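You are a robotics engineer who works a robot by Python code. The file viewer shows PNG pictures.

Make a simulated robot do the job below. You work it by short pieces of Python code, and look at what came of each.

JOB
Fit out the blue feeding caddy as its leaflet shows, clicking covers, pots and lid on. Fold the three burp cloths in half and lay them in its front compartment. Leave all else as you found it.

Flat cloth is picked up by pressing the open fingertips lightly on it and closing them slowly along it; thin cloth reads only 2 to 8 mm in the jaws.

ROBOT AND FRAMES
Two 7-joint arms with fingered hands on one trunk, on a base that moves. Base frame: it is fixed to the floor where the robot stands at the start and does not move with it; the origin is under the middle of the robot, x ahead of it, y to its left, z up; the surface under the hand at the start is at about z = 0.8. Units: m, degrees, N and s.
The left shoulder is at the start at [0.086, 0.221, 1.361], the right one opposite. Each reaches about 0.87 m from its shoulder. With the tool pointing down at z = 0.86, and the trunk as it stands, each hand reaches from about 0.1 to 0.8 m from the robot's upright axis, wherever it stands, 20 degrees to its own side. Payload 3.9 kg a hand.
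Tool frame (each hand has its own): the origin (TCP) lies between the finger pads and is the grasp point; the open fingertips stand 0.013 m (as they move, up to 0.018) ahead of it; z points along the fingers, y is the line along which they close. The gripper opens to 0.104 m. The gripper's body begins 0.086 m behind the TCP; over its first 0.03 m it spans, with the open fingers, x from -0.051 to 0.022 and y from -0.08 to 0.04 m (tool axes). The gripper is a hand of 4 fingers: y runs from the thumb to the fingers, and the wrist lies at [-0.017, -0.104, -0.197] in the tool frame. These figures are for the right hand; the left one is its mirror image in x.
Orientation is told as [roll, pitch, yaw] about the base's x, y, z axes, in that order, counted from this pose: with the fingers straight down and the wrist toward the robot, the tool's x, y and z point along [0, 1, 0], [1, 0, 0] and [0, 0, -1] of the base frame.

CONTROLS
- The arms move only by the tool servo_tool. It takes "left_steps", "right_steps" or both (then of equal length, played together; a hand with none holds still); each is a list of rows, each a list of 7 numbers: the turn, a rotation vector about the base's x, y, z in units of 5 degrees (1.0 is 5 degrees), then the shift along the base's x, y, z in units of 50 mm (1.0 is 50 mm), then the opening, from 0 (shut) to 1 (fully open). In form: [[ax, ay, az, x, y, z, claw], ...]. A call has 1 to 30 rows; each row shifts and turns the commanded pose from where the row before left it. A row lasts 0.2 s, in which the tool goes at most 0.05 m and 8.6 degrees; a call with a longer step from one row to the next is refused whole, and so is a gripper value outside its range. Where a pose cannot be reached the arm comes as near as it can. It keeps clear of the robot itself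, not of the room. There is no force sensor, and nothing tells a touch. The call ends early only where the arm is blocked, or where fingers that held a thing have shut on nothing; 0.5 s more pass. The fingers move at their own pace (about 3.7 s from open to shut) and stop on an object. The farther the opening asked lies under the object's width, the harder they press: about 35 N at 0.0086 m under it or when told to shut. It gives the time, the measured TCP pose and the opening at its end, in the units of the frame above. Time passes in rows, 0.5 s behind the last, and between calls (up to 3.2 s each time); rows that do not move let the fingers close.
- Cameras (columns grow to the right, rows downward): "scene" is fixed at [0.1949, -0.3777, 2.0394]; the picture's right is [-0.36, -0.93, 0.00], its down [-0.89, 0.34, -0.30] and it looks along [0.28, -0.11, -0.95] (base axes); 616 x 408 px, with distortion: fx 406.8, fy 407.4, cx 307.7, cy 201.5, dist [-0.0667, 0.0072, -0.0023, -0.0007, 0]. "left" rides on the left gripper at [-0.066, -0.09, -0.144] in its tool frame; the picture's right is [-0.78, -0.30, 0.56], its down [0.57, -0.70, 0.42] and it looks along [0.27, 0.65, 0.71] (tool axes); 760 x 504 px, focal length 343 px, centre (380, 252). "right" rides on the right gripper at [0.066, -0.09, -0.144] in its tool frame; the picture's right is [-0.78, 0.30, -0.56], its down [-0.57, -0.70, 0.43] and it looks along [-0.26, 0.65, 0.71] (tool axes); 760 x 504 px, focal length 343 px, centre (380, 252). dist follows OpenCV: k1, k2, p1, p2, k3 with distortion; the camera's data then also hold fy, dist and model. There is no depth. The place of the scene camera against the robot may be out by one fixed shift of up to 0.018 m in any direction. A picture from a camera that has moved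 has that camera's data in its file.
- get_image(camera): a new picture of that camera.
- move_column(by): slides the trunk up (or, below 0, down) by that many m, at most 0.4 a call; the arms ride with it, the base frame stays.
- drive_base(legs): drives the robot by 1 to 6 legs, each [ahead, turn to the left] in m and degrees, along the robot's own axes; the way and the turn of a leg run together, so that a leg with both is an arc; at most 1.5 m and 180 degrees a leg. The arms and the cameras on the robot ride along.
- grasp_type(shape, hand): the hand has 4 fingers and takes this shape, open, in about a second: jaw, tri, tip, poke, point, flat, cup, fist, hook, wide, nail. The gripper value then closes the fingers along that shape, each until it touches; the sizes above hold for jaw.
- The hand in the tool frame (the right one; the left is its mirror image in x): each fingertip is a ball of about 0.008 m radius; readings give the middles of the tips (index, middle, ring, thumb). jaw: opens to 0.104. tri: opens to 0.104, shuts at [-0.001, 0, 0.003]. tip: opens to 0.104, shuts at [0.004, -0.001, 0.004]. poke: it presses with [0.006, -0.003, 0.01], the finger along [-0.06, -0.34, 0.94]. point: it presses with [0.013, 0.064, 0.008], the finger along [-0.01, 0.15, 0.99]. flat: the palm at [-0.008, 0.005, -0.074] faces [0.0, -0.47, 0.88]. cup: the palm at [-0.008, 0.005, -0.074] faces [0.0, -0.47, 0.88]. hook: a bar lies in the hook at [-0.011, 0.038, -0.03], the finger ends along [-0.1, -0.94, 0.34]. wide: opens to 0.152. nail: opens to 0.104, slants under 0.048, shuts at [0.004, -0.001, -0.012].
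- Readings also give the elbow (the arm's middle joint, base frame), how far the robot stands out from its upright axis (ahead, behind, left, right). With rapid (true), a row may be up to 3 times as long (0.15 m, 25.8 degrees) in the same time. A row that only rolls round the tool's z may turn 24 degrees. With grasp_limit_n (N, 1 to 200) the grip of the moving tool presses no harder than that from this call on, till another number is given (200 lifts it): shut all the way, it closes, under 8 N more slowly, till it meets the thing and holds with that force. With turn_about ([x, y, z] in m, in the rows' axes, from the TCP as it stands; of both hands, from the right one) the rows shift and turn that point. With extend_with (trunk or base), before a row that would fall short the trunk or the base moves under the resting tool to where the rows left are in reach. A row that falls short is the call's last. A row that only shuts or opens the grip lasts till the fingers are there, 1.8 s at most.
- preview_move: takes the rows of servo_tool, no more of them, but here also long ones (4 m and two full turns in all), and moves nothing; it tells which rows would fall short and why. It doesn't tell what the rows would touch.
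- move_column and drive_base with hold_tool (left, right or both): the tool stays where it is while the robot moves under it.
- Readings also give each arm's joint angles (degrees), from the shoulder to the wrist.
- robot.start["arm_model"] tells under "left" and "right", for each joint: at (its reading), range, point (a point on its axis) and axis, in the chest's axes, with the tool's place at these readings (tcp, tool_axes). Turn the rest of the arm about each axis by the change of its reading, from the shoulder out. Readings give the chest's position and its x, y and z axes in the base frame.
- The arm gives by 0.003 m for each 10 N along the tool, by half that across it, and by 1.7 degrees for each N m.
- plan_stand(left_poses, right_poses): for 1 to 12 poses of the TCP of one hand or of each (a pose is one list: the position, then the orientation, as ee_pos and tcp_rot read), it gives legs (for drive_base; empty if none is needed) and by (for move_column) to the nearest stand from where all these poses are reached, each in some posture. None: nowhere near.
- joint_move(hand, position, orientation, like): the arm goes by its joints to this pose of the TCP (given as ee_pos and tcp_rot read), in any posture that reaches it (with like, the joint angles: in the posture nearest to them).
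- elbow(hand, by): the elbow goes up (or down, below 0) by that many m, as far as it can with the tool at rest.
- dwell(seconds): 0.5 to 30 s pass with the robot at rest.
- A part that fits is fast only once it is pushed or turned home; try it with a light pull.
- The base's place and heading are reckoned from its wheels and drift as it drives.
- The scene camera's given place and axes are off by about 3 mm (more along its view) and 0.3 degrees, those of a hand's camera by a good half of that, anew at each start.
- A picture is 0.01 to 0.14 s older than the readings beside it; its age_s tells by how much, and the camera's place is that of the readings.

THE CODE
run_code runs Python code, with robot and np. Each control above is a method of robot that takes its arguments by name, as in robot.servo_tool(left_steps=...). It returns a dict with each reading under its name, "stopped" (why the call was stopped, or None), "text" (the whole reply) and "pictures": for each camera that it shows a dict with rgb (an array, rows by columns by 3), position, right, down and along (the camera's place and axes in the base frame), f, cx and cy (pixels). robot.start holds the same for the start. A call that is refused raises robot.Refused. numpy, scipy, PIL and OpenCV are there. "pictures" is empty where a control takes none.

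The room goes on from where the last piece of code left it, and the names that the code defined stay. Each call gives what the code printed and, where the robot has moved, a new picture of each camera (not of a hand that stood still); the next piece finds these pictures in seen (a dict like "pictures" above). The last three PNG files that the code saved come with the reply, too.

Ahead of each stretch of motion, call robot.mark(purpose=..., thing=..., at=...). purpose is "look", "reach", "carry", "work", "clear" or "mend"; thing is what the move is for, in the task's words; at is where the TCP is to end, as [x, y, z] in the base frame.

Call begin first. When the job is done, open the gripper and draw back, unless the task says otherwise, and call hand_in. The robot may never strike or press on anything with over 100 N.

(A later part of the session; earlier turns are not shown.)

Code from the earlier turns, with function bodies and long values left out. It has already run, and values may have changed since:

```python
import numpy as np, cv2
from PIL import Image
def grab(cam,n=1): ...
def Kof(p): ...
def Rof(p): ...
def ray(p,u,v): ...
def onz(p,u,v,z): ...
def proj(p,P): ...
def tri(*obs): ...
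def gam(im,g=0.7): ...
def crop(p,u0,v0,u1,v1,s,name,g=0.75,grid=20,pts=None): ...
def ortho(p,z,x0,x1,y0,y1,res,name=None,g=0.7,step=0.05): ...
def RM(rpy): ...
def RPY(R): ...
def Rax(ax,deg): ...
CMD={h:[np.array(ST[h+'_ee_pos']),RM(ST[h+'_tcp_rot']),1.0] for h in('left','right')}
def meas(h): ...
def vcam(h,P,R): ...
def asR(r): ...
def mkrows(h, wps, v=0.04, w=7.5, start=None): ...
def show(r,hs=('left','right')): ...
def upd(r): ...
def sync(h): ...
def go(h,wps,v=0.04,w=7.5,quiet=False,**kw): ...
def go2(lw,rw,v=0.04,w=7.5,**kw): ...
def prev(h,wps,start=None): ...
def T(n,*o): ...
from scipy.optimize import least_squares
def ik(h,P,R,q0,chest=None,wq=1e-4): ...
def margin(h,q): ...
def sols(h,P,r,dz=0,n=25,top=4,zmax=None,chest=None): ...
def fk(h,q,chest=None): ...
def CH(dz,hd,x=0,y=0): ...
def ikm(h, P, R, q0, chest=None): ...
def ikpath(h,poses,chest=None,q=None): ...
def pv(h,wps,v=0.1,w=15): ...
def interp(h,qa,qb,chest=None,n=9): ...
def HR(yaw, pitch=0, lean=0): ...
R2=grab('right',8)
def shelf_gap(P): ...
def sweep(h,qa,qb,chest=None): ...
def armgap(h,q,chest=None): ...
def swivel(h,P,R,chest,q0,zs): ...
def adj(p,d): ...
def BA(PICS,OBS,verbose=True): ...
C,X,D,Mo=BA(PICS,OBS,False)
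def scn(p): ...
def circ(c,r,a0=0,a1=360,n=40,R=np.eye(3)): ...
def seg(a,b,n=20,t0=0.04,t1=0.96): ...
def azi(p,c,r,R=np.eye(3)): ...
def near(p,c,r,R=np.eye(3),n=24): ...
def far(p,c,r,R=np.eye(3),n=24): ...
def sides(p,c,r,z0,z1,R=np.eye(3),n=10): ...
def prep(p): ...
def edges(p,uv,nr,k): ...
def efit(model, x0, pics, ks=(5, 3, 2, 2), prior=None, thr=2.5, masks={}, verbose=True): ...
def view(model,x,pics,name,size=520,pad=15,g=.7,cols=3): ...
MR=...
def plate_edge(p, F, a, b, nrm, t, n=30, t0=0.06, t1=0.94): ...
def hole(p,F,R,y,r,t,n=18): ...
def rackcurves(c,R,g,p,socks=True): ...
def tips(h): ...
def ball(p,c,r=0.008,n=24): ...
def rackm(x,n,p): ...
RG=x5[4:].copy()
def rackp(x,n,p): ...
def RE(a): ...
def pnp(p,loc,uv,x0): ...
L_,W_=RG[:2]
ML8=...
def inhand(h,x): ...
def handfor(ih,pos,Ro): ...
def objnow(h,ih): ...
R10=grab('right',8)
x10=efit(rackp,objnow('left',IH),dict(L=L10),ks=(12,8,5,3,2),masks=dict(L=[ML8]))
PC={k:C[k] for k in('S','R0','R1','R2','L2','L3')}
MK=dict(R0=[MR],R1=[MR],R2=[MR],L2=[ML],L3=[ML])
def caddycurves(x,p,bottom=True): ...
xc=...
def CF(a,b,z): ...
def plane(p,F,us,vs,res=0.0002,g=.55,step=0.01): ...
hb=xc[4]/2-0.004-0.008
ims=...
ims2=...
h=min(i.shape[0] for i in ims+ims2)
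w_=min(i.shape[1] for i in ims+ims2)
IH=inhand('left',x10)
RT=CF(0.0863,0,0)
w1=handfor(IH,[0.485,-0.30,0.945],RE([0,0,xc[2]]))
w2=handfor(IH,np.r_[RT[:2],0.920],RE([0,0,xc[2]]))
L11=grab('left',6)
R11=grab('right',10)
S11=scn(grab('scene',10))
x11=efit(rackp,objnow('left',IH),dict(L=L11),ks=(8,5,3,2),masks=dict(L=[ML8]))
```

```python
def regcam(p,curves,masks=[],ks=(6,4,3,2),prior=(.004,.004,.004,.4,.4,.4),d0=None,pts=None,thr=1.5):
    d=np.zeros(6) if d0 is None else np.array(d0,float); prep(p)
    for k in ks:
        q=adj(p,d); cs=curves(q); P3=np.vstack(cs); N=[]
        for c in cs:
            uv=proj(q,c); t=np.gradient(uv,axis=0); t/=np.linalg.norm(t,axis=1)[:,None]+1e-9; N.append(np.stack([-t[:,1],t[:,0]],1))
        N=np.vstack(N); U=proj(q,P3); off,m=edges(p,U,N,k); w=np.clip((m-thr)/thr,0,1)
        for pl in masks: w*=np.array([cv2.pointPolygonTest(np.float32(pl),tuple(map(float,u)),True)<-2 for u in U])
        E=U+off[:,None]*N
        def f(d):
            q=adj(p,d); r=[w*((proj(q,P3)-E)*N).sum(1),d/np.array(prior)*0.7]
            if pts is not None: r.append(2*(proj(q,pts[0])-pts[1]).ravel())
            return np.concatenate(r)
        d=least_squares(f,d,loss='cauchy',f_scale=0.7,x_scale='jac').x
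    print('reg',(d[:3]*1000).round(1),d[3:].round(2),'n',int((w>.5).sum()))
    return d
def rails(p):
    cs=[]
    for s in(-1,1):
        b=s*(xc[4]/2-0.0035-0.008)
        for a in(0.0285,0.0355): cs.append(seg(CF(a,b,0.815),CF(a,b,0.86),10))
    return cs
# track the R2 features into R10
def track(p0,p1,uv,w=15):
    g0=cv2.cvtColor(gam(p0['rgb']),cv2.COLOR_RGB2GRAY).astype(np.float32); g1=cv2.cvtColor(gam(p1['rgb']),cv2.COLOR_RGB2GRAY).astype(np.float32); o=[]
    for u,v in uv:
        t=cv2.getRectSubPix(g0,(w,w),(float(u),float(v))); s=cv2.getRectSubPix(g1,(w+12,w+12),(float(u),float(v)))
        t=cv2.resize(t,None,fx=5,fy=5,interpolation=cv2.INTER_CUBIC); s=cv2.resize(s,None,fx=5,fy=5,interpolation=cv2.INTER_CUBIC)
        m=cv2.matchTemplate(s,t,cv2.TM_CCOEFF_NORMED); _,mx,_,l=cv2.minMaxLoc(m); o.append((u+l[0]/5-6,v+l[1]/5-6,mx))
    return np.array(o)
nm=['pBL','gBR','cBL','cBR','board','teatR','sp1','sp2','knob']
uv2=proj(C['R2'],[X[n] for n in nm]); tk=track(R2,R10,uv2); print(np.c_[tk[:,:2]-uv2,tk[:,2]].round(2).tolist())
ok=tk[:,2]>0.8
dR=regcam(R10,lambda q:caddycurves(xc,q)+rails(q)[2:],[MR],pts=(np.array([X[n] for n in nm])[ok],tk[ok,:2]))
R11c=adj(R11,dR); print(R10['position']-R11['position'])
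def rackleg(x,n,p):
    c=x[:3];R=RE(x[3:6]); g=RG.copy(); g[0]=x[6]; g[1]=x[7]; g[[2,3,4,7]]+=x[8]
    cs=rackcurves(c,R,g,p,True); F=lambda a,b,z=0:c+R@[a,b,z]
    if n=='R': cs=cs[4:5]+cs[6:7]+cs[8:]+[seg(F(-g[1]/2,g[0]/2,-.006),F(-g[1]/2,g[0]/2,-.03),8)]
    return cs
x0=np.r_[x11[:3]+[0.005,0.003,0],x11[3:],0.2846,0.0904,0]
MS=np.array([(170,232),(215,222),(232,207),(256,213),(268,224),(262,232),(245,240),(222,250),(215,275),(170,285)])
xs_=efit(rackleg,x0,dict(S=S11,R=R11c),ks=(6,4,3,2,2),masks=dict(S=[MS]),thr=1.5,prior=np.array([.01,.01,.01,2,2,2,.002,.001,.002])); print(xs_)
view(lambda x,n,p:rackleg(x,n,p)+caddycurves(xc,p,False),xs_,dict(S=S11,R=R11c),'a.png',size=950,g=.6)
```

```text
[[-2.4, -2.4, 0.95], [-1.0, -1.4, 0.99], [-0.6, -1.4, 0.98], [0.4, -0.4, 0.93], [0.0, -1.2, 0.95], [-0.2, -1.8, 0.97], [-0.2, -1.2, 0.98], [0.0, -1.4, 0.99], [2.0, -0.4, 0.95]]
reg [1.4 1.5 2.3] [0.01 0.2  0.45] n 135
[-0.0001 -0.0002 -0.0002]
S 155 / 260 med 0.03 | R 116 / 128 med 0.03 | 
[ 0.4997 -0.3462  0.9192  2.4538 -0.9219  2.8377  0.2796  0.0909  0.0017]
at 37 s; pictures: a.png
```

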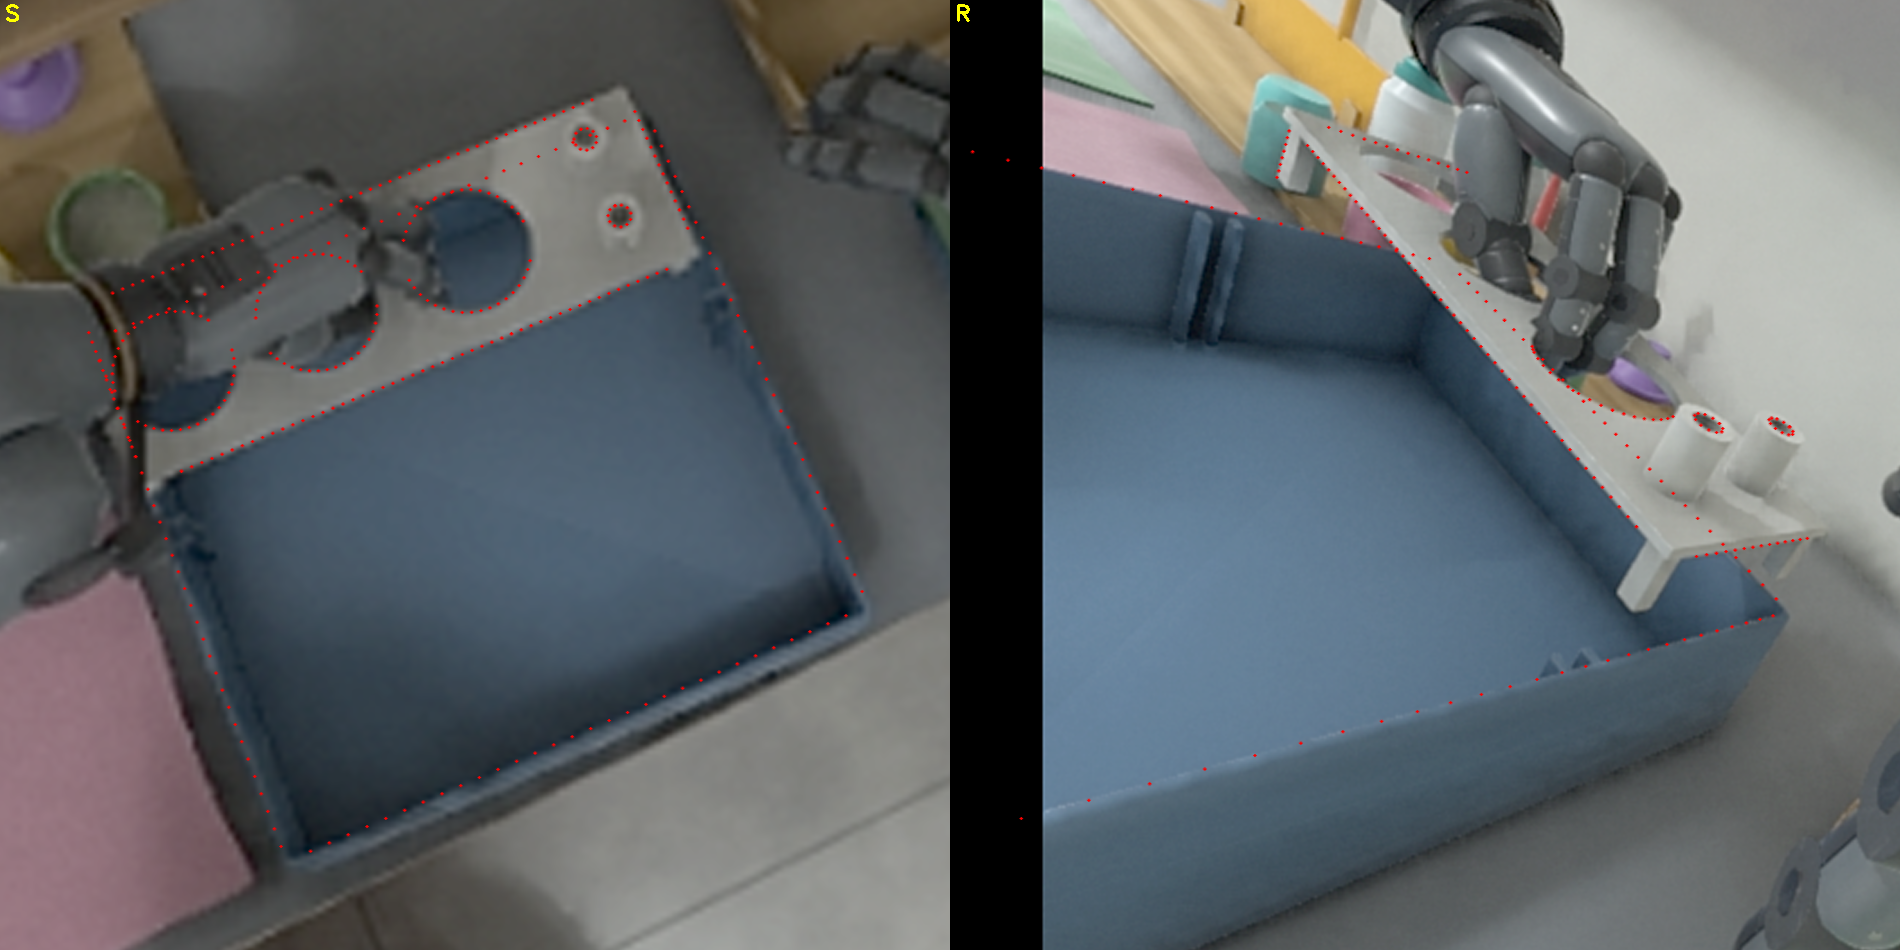

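```python
def mv_obj(h,xnow,pos,rpy):
    # hand pose (told frame) that takes the held thing from its seen pose to the wanted one
    P,R=CMD[h][:2]; Pm,Rm=meas(h); dRr=RE(rpy)@RE(xnow[3:6]).T
    piv=objnow(h,IH)[:3]
    return piv+(np.array(pos)-xnow[:3])+dRr@(P-piv), dRr@R
wf=mv_obj('left',xs_,np.r_[RT[:2],0.8415],[1,0,xc[2]]); cf=vcam('left',*wf); print(wf[0],RPY(wf[1]),cf['position'],wf[0]+wf[1]@[0.017,-0.104,-0.197])
w1=mv_obj('left',xs_,np.r_[RT[:2],0.914],[0.8,0,xc[2]])
go('left',[(*w1,None,3)])
def seerack(x0):
    global Rk,Sk,Lk
    Rk=adj(grab('right',10),dR); Sk=scn(grab('scene',10)); Lk=grab('left',4)
    x=efit(rackleg,x0,dict(S=Sk,R=Rk),ks=(5,3,2,2),masks=dict(S=[MS]),thr=1.5,prior=np.array([.01,.01,.01,2,2,2,.001,.0005,.001])); print(x, 'off',(x[:2]-RT[:2])*1000)
    view(lambda x,n,p:rackleg(x,n,p)+caddycurves(xc,p,False),x,dict(S=Sk,R=Rk),'a.png',size=950,g=.6); return x
xs2=seerack(np.r_[RT[:2],0.914,0.8,0,xc[2],xs_[6:]])
crop(Rk,200,220,360,340,8,'b.png',g=.6)
```

```text
[ 0.4822 -0.3568  0.8206] [-12.6168 -26.9266 -72.1356] [ 0.4041 -0.2232  0.918 ] [ 0.4843 -0.169   0.9416]
left pos [ 0.483  -0.3565  0.8927] rot [-12.3, -27.1, -72.4] open 0.0017 err [ 0.8  0.4 -0.4] angerr [ 0.1 -0.3 -0.1] 
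   q [36.7, 17.1, -53.3, 87.2, 46.0, -28.9, 4.9] elb [0.3441, 0.1542, 1.02]
  stopped None t 38.0 chest [0.0003, -0.0, 1.2341] base [0.0018, 0.0015, -20.1]
S 163 / 260 med 0.01 | R 116 / 128 med 0.02 | 
[ 0.4935 -0.3476  0.9135  0.4685 -0.1859  2.6093  0.2796  0.091   0.0019] off [ 0.5595 -0.0228]
at 38 s; pictures: scene, left, a.png, b.png
```

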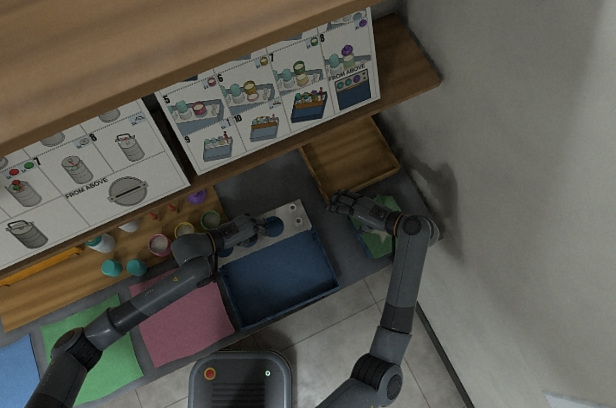

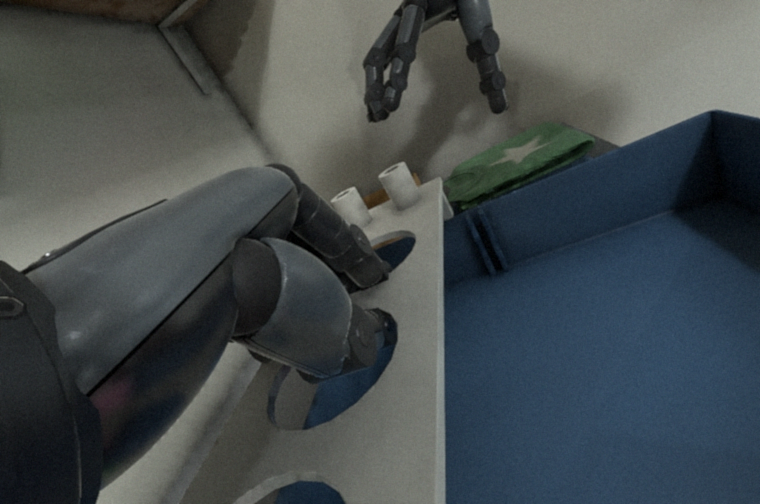

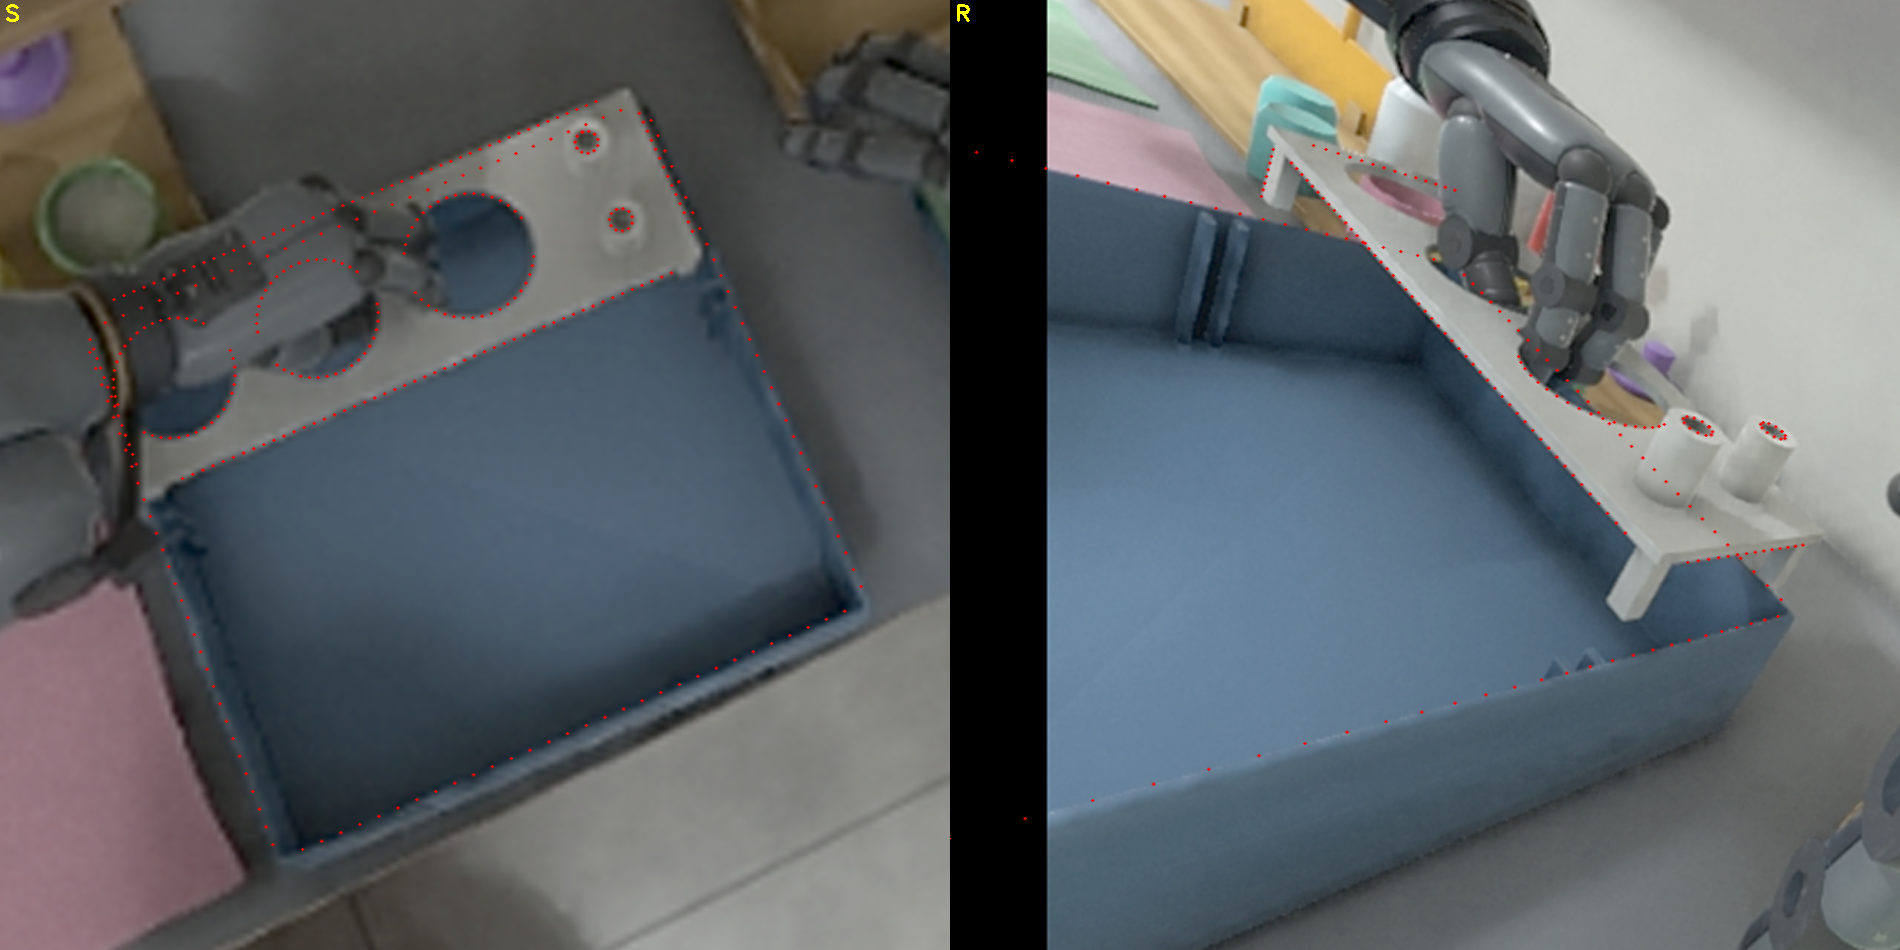

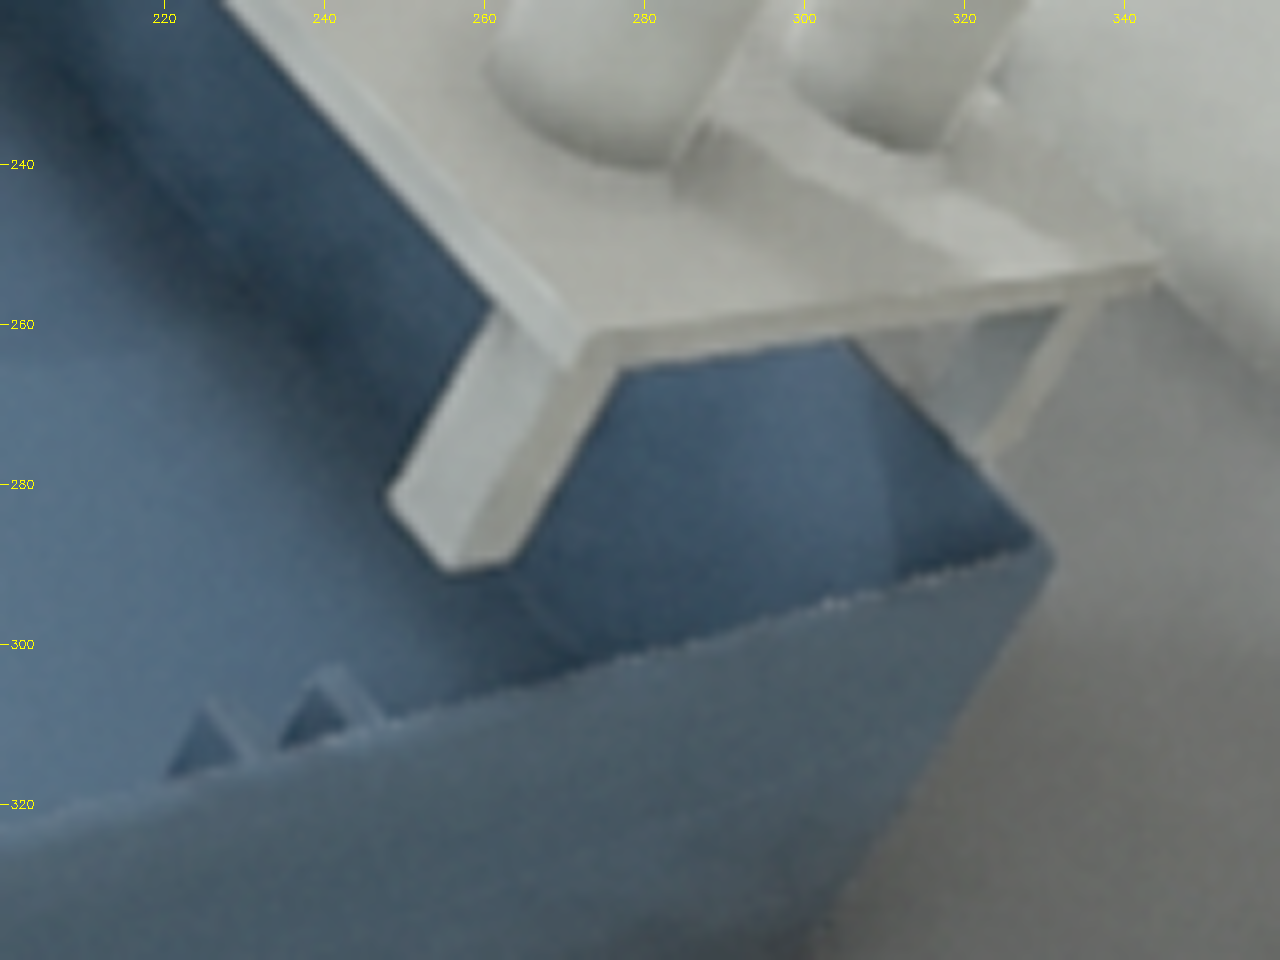

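```python
P0=CMD['left'][0].copy()
go('left',[(P0+[-0.0004,0,-0.02],None,None,3),(P0+[-0.0004,0,-0.05],None,None,5)])
MS=np.array([(170,232),(215,222),(232,210),(256,215),(270,226),(264,236),(245,243),(222,254),(217,280),(170,290)])
xs3=seerack(xs2+np.r_[0,0,-0.05,np.zeros(6)])
```

```text
left pos [ 0.4809 -0.3573  0.8474] rot [-11.7, -27.5, -72.7] open 0.0011 err [-0.9 -0.4  4.3] angerr [-0.1 -0.9 -0.1] 
   q [36.2, 15.5, -56.2, 80.6, 48.7, -22.6, 0.1] elb [0.3379, 0.1479, 1.015]
  stopped None t 40.1 chest [-0.0011, 0.0003, 1.2342] base [0.0017, 0.0015, -20.1]
S 98 / 260 med 0.47 | R 51 / 128 med 0.27 | 
[ 0.491  -0.3417  0.8633  1.136  -0.6578  1.5541  0.2794  0.0876 -0.0021] off [-1.8921  5.8411]
at 40 s; pictures: scene, left, a.png
```

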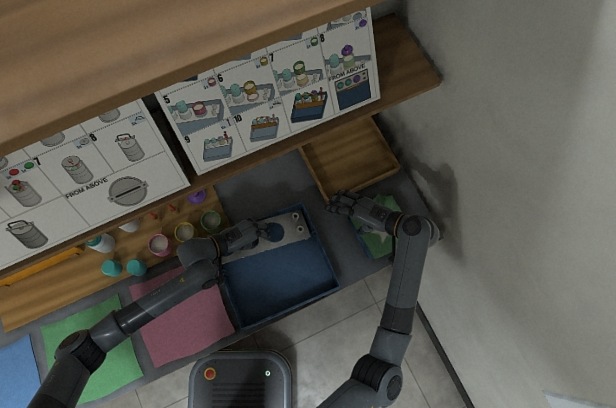

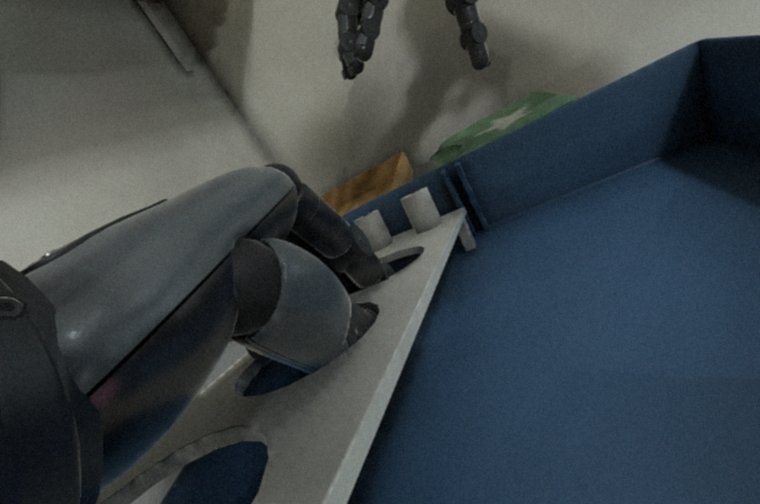

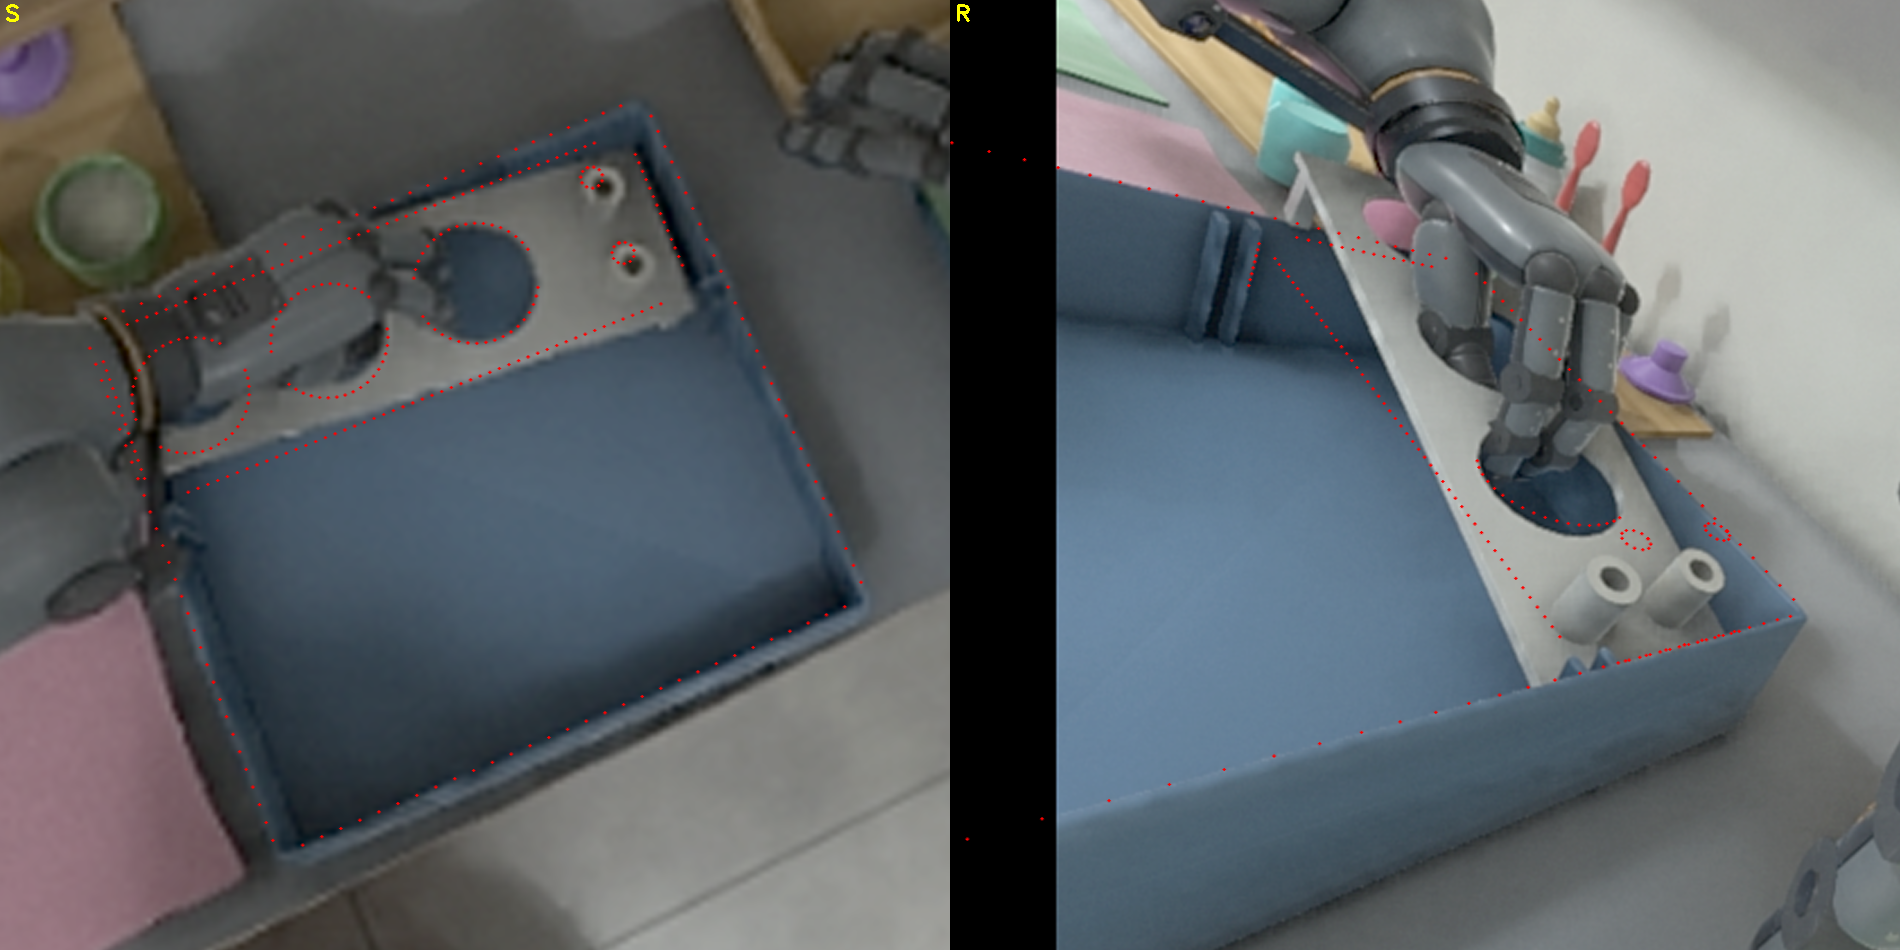

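```python
crop(Rk,50,50,190,190,8,'b.png',g=.6)
loc=[[-RG[8],RG[7]+.0018,RG[9]],[RG[8],RG[7]+.0018,RG[9]],[-W_/2,0.141,0],[0,RG[4]+.0018,0]]
crop(Rk,160,170,340,330,7,'c.png',g=.6)
x0=np.r_[0.49,-0.348,0.866,13,0,-1,0.28,0.091,0.0019]
xs3=efit(rackleg,x0,dict(S=Sk,R=Rk),ks=(12,8,5,3,2,2),masks=dict(S=[MS]),thr=1.5,prior=np.array([.01,.01,.01,5,5,5,.001,.0005,.001])); print(xs3)
view(lambda x,n,p:rackleg(x,n,p)+caddycurves(xc,p,False),xs3,dict(S=Sk,R=Rk),'a.png',size=950,g=.6)
```

```text
S 148 / 260 med 0.24 | R 104 / 128 med 0.03 | 
[ 0.4921 -0.3469  0.8715 13.5786 -0.6727 -0.8788  0.2798  0.0909  0.002 ]
at 40 s; pictures: b.png, c.png, a.png
```

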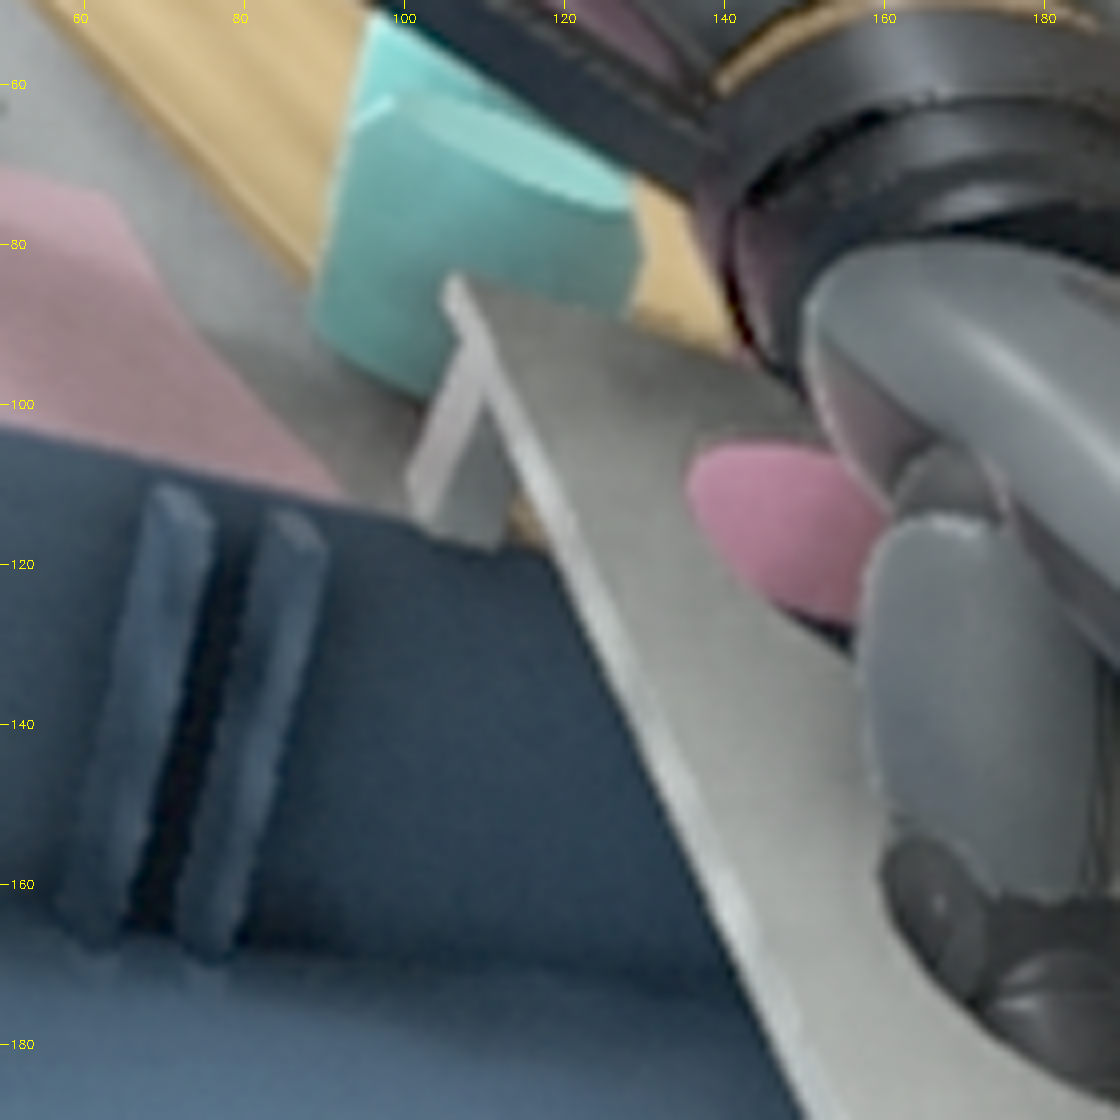

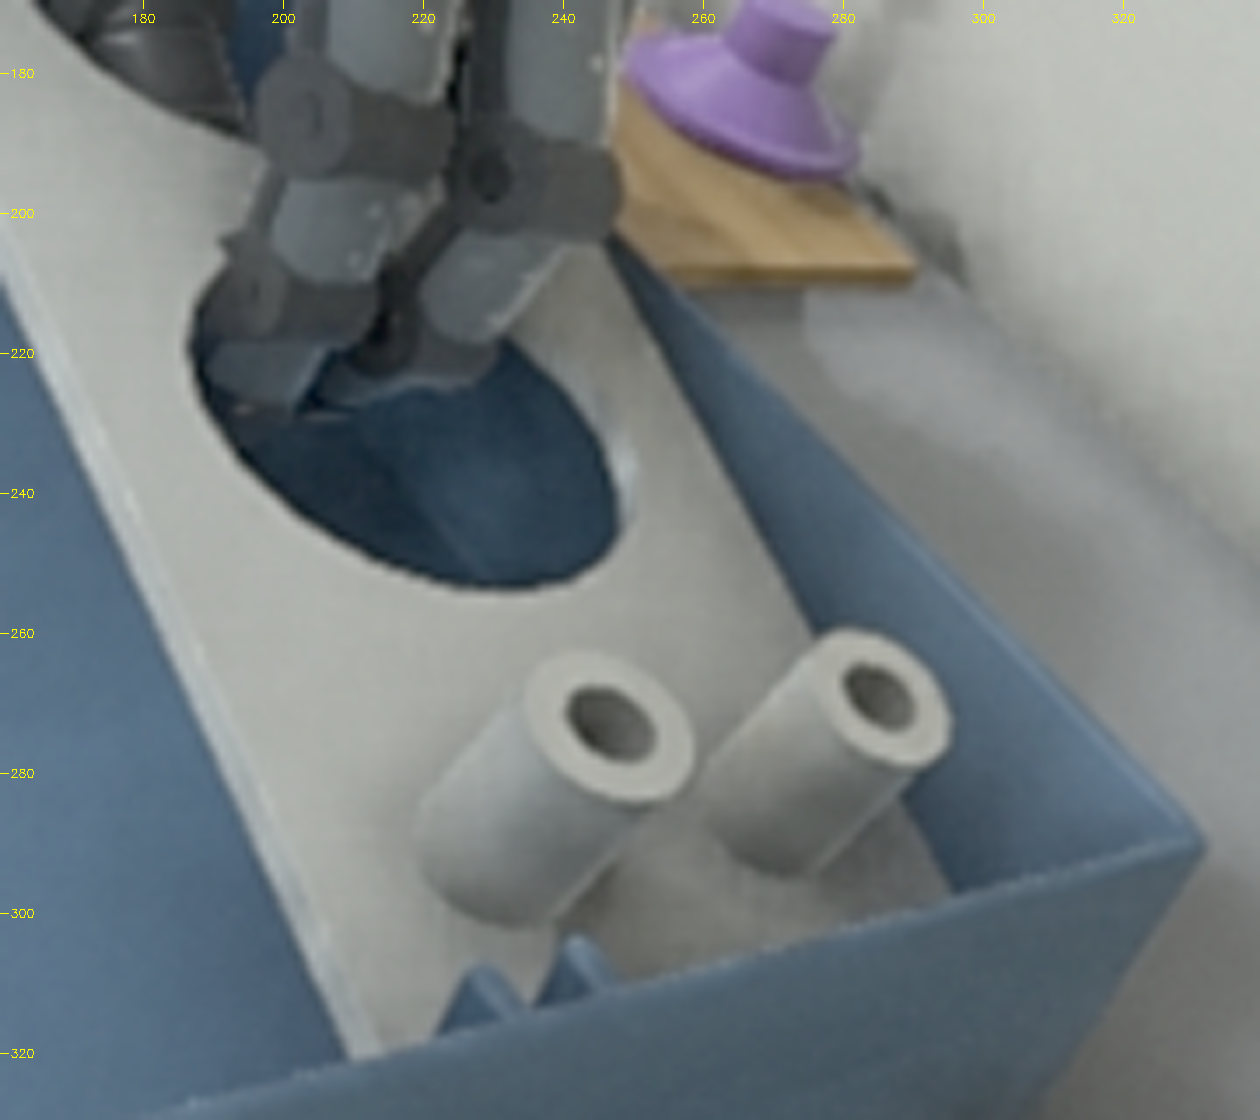

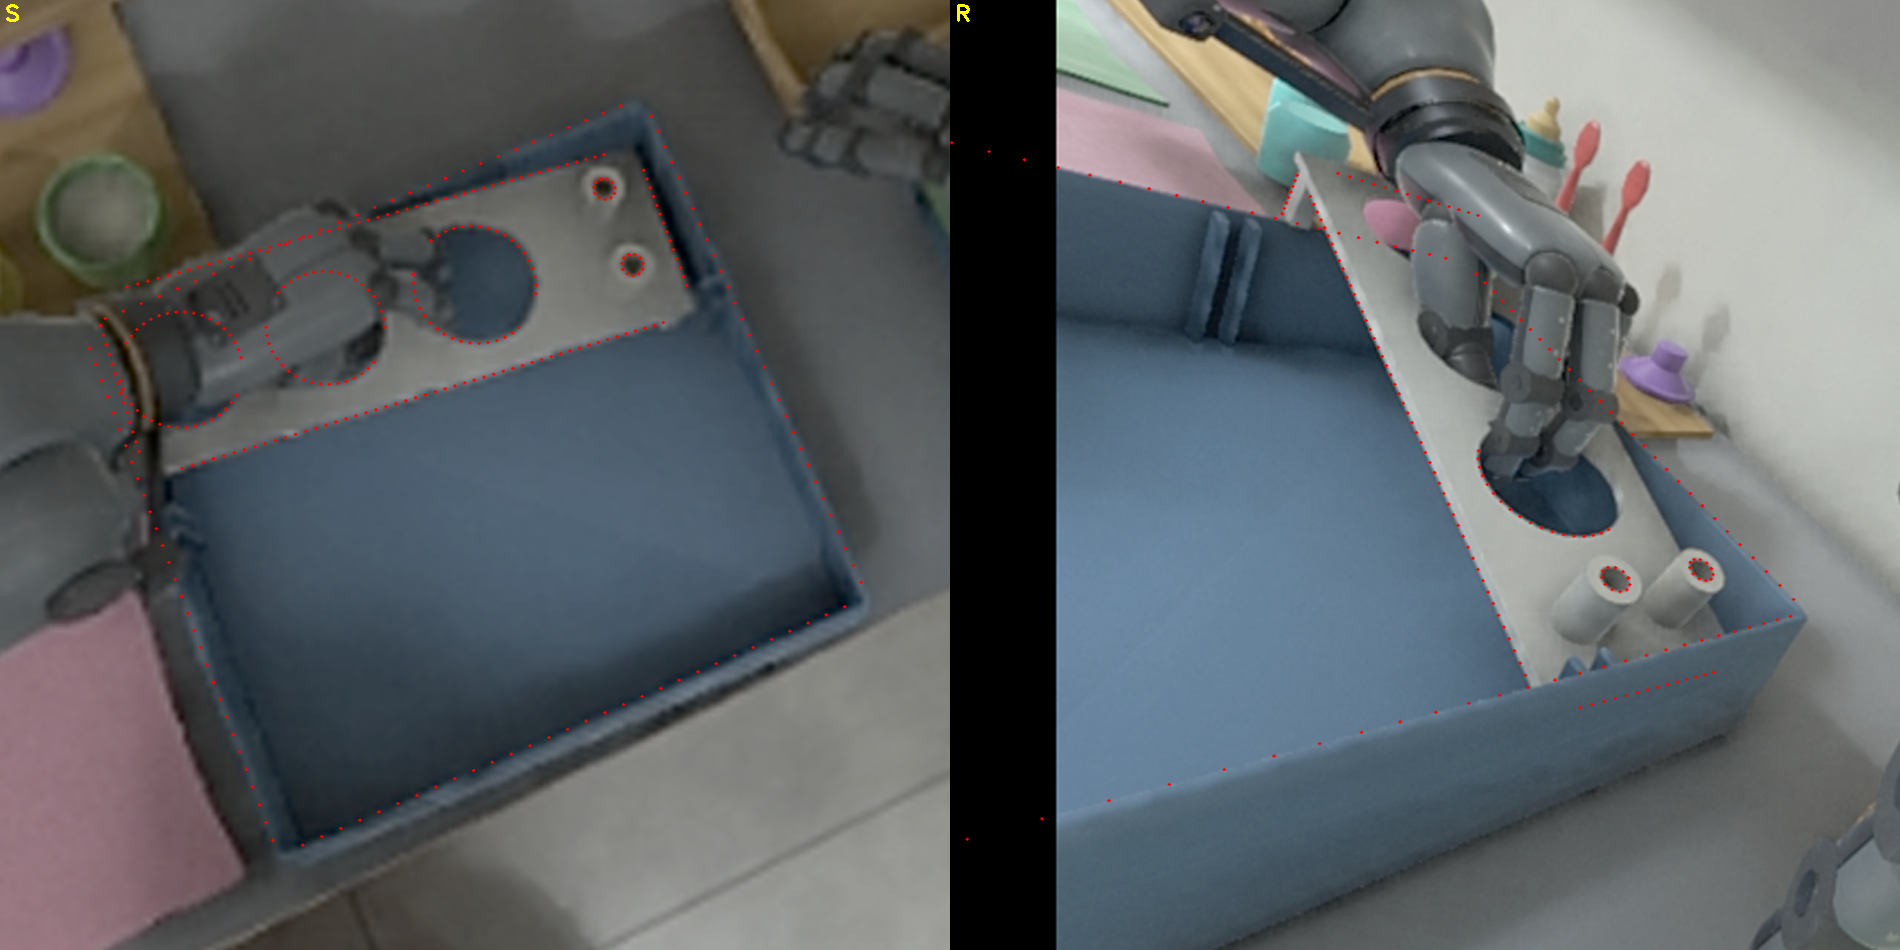

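```python
robot.mark(purpose='mend',thing='rack',at=[0.482,-0.36,0.82])
go('left',[(CMD['left'][0]+[0,0,0.024],None,None,3)])
Rk=adj(grab('right',10),dR); Sk=scn(grab('scene',10))
def rackleg(x,n,p):
    c=x[:3];R=RE(x[3:6]); g=RG.copy(); cs=rackcurves(c,R,g,p,True)
    if n=='R': cs=cs[4:5]+cs[6:7]+cs[8:]
    return cs
def seerack(x0,ks=(10,6,4,3,2,2)):
    global Rk,Sk,Lk
    Rk=adj(grab('right',10),dR); Sk=scn(grab('scene',10))
    x=efit(rackleg,x0,dict(S=Sk,R=Rk),ks=ks,masks=dict(S=[MS]),thr=1.5,prior=np.array([.01,.01,.01,5,5,5])); print(x, 'off',(x[:2]-RT[:2])*1000)
    view(lambda x,n,p:rackleg(x,n,p)+caddycurves(xc,p,False),x,dict(S=Sk,R=Rk),'a.png',size=950,g=.6); return x
xs4=seerack(np.r_[0.492,-0.345,0.889,12,-0.5,-0.5])
crop(Rk,50,40,190,180,7,'b.png',g=.6)
```

```text
left pos [ 0.4829 -0.3571  0.8665] rot [-12.3, -27.1, -72.3] open 0.0011 err [ 1.1 -0.2 -0.6] angerr [ 0.1 -0.3 -0. ] 
   q [36.3, 16.3, -54.8, 83.6, 47.5, -25.6, 2.4] elb [0.341, 0.151, 1.0169]
  stopped None t 41.2 chest [0.0002, -0.0007, 1.234] base [0.0018, 0.0015, -20.1]
S 136 / 260 med 0.24 | R 103 / 120 med 0.23 | 
[ 0.4942 -0.3447  0.8889 18.1464  9.6329  1.1288] off [1.2475 2.8813]
at 41 s; pictures: scene, left, a.png, b.png
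```

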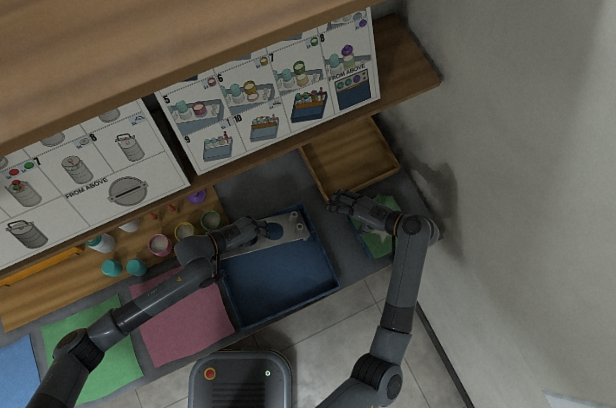

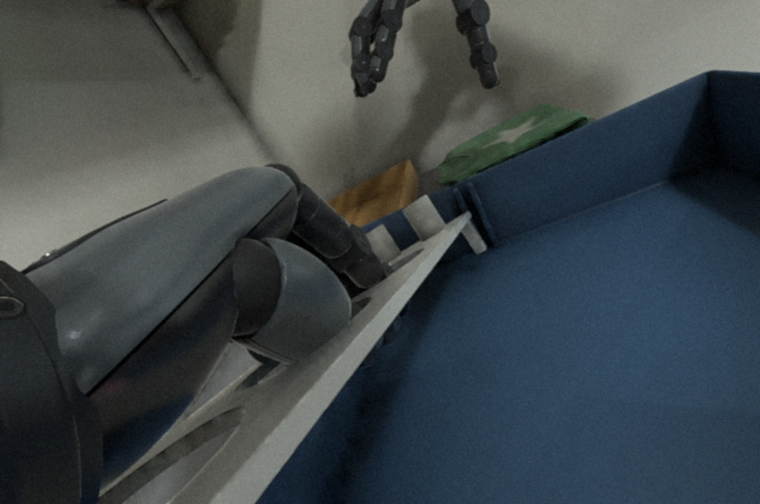

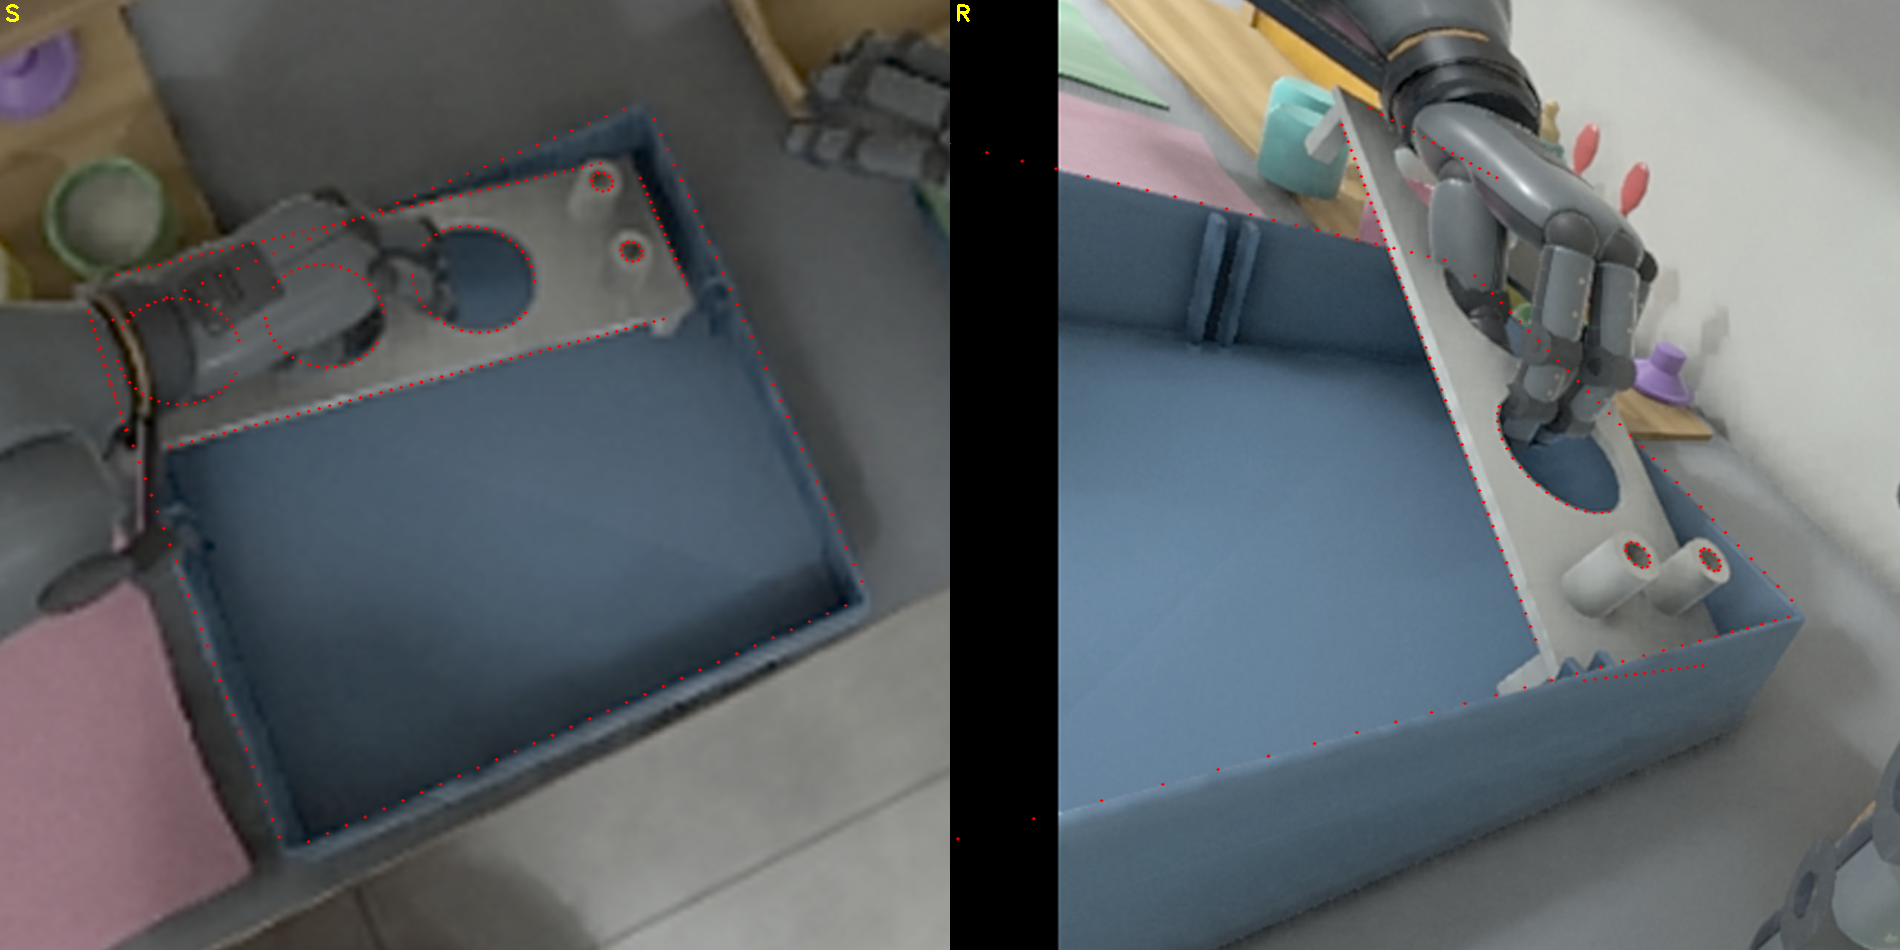

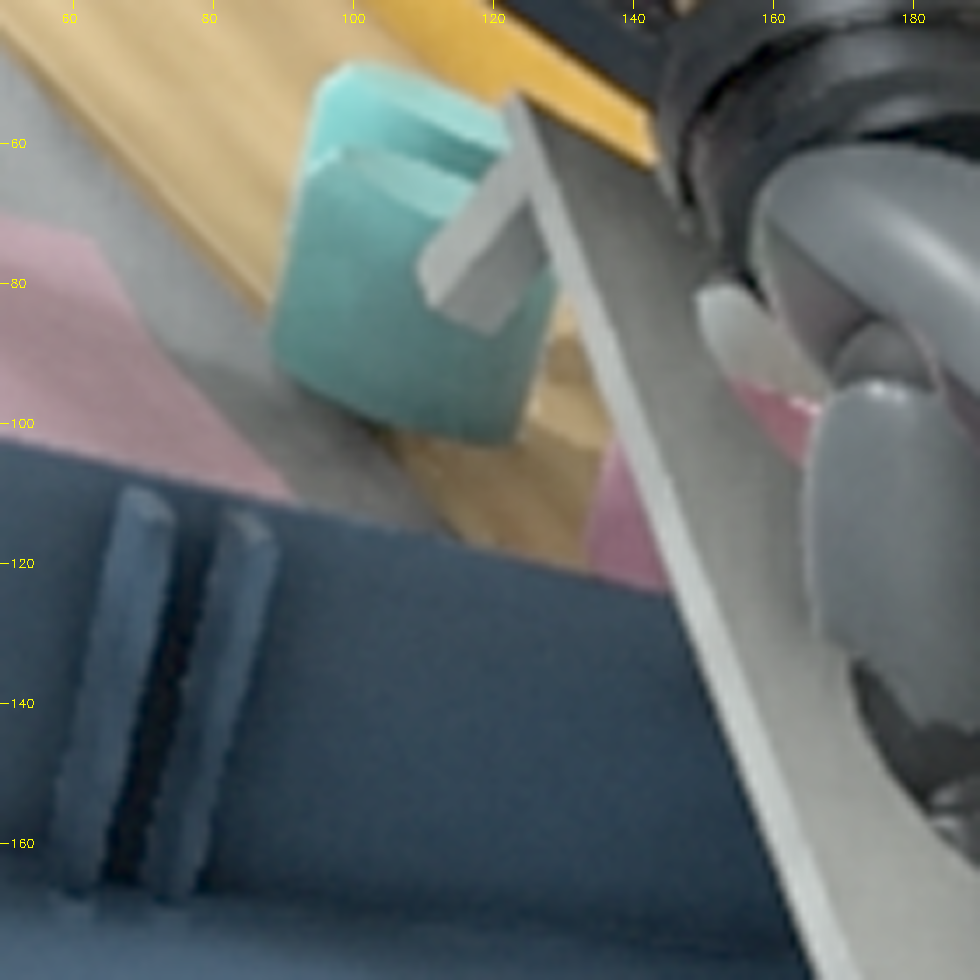

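```python
def inhand_w(h,x,off):   # in-hand pose from a world pose; off = world minus told
    return inhand(h,np.r_[x[:3]-off,x[3:6]])
OFF=np.array([0.007,0.003,-0.001])
IH=inhand_w('left',xs4,OFF); print(IH[0])
w1=mv_obj('left',xs4,CF(0.0863,0.001,0.890),[18,0,xc[2]]); w2=mv_obj('left',xs4,CF(0.0863,-0.006,0.886),[18,0,xc[2]])
print(w2[0],RPY(w2[1]),vcam('left',*w2)['position'])
go('left',[(*w1,None,3),(*w2,None,2)])
xs5=seerack(np.r_[CF(0.0863,-0.006,0.886),18,0,xc[2]])
def rackpts(x):
    Rc=Rax([0,0,1],xc[2]); o={}
    for n,l in dict(RFtop=[-W_/2,-L_/2,0],RBtop=[W_/2,-L_/2,0],RFleg=[-W_/2,-L_/2+.001,-.034],RBleg=[W_/2-.003,-L_/2+.001,-.034],LFleg=[-W_/2,L_/2,-.034],LBleg=[W_/2,L_/2,-.034]).items():
        print(n,(Rc.T@(x[:3]+RE(x[3:6])@l-CF(0,0,0))*1000).round(1),end='; ')
rackpts(xs5)
```

```text
[ 0.0016  0.0038 -0.0252]
[ 0.4849 -0.3658  0.8637] [ -2.1027 -29.6401 -75.749 ] [ 0.3884 -0.2342  0.9462]
left pos [ 0.485  -0.3655  0.8637] rot [-1.9, -29.8, -75.7] open 0.0011 err [0.1 0.3 0. ] angerr [-0.1 -0.2  0.1] 
   q [31.9, 11.6, -53.3, 82.4, 30.5, -24.1, 3.7] elb [0.3147, 0.1411, 0.999]
  stopped None t 42.6 chest [0.0002, -0.0005, 1.234] base [0.0018, 0.0015, -20.1]
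S 143 / 260 med 0.24 | R 97 / 120 med 0.24 | 
[ 0.4922 -0.3526  0.8875 18.4417  0.2969  2.8849] off [-0.7564 -5.101 ]
RFtop [  40.7 -140.4  842.7]; RBtop [ 131.2 -139.8  842.3]; RFleg [  40.5 -128.7  810.8]; RBleg [ 127.9 -128.1  810.3]; LFleg [ 39.2 140.4 900.5]; LBleg [129.7 141.  900. ];
at 43 s; pictures: scene, left, a.png
```

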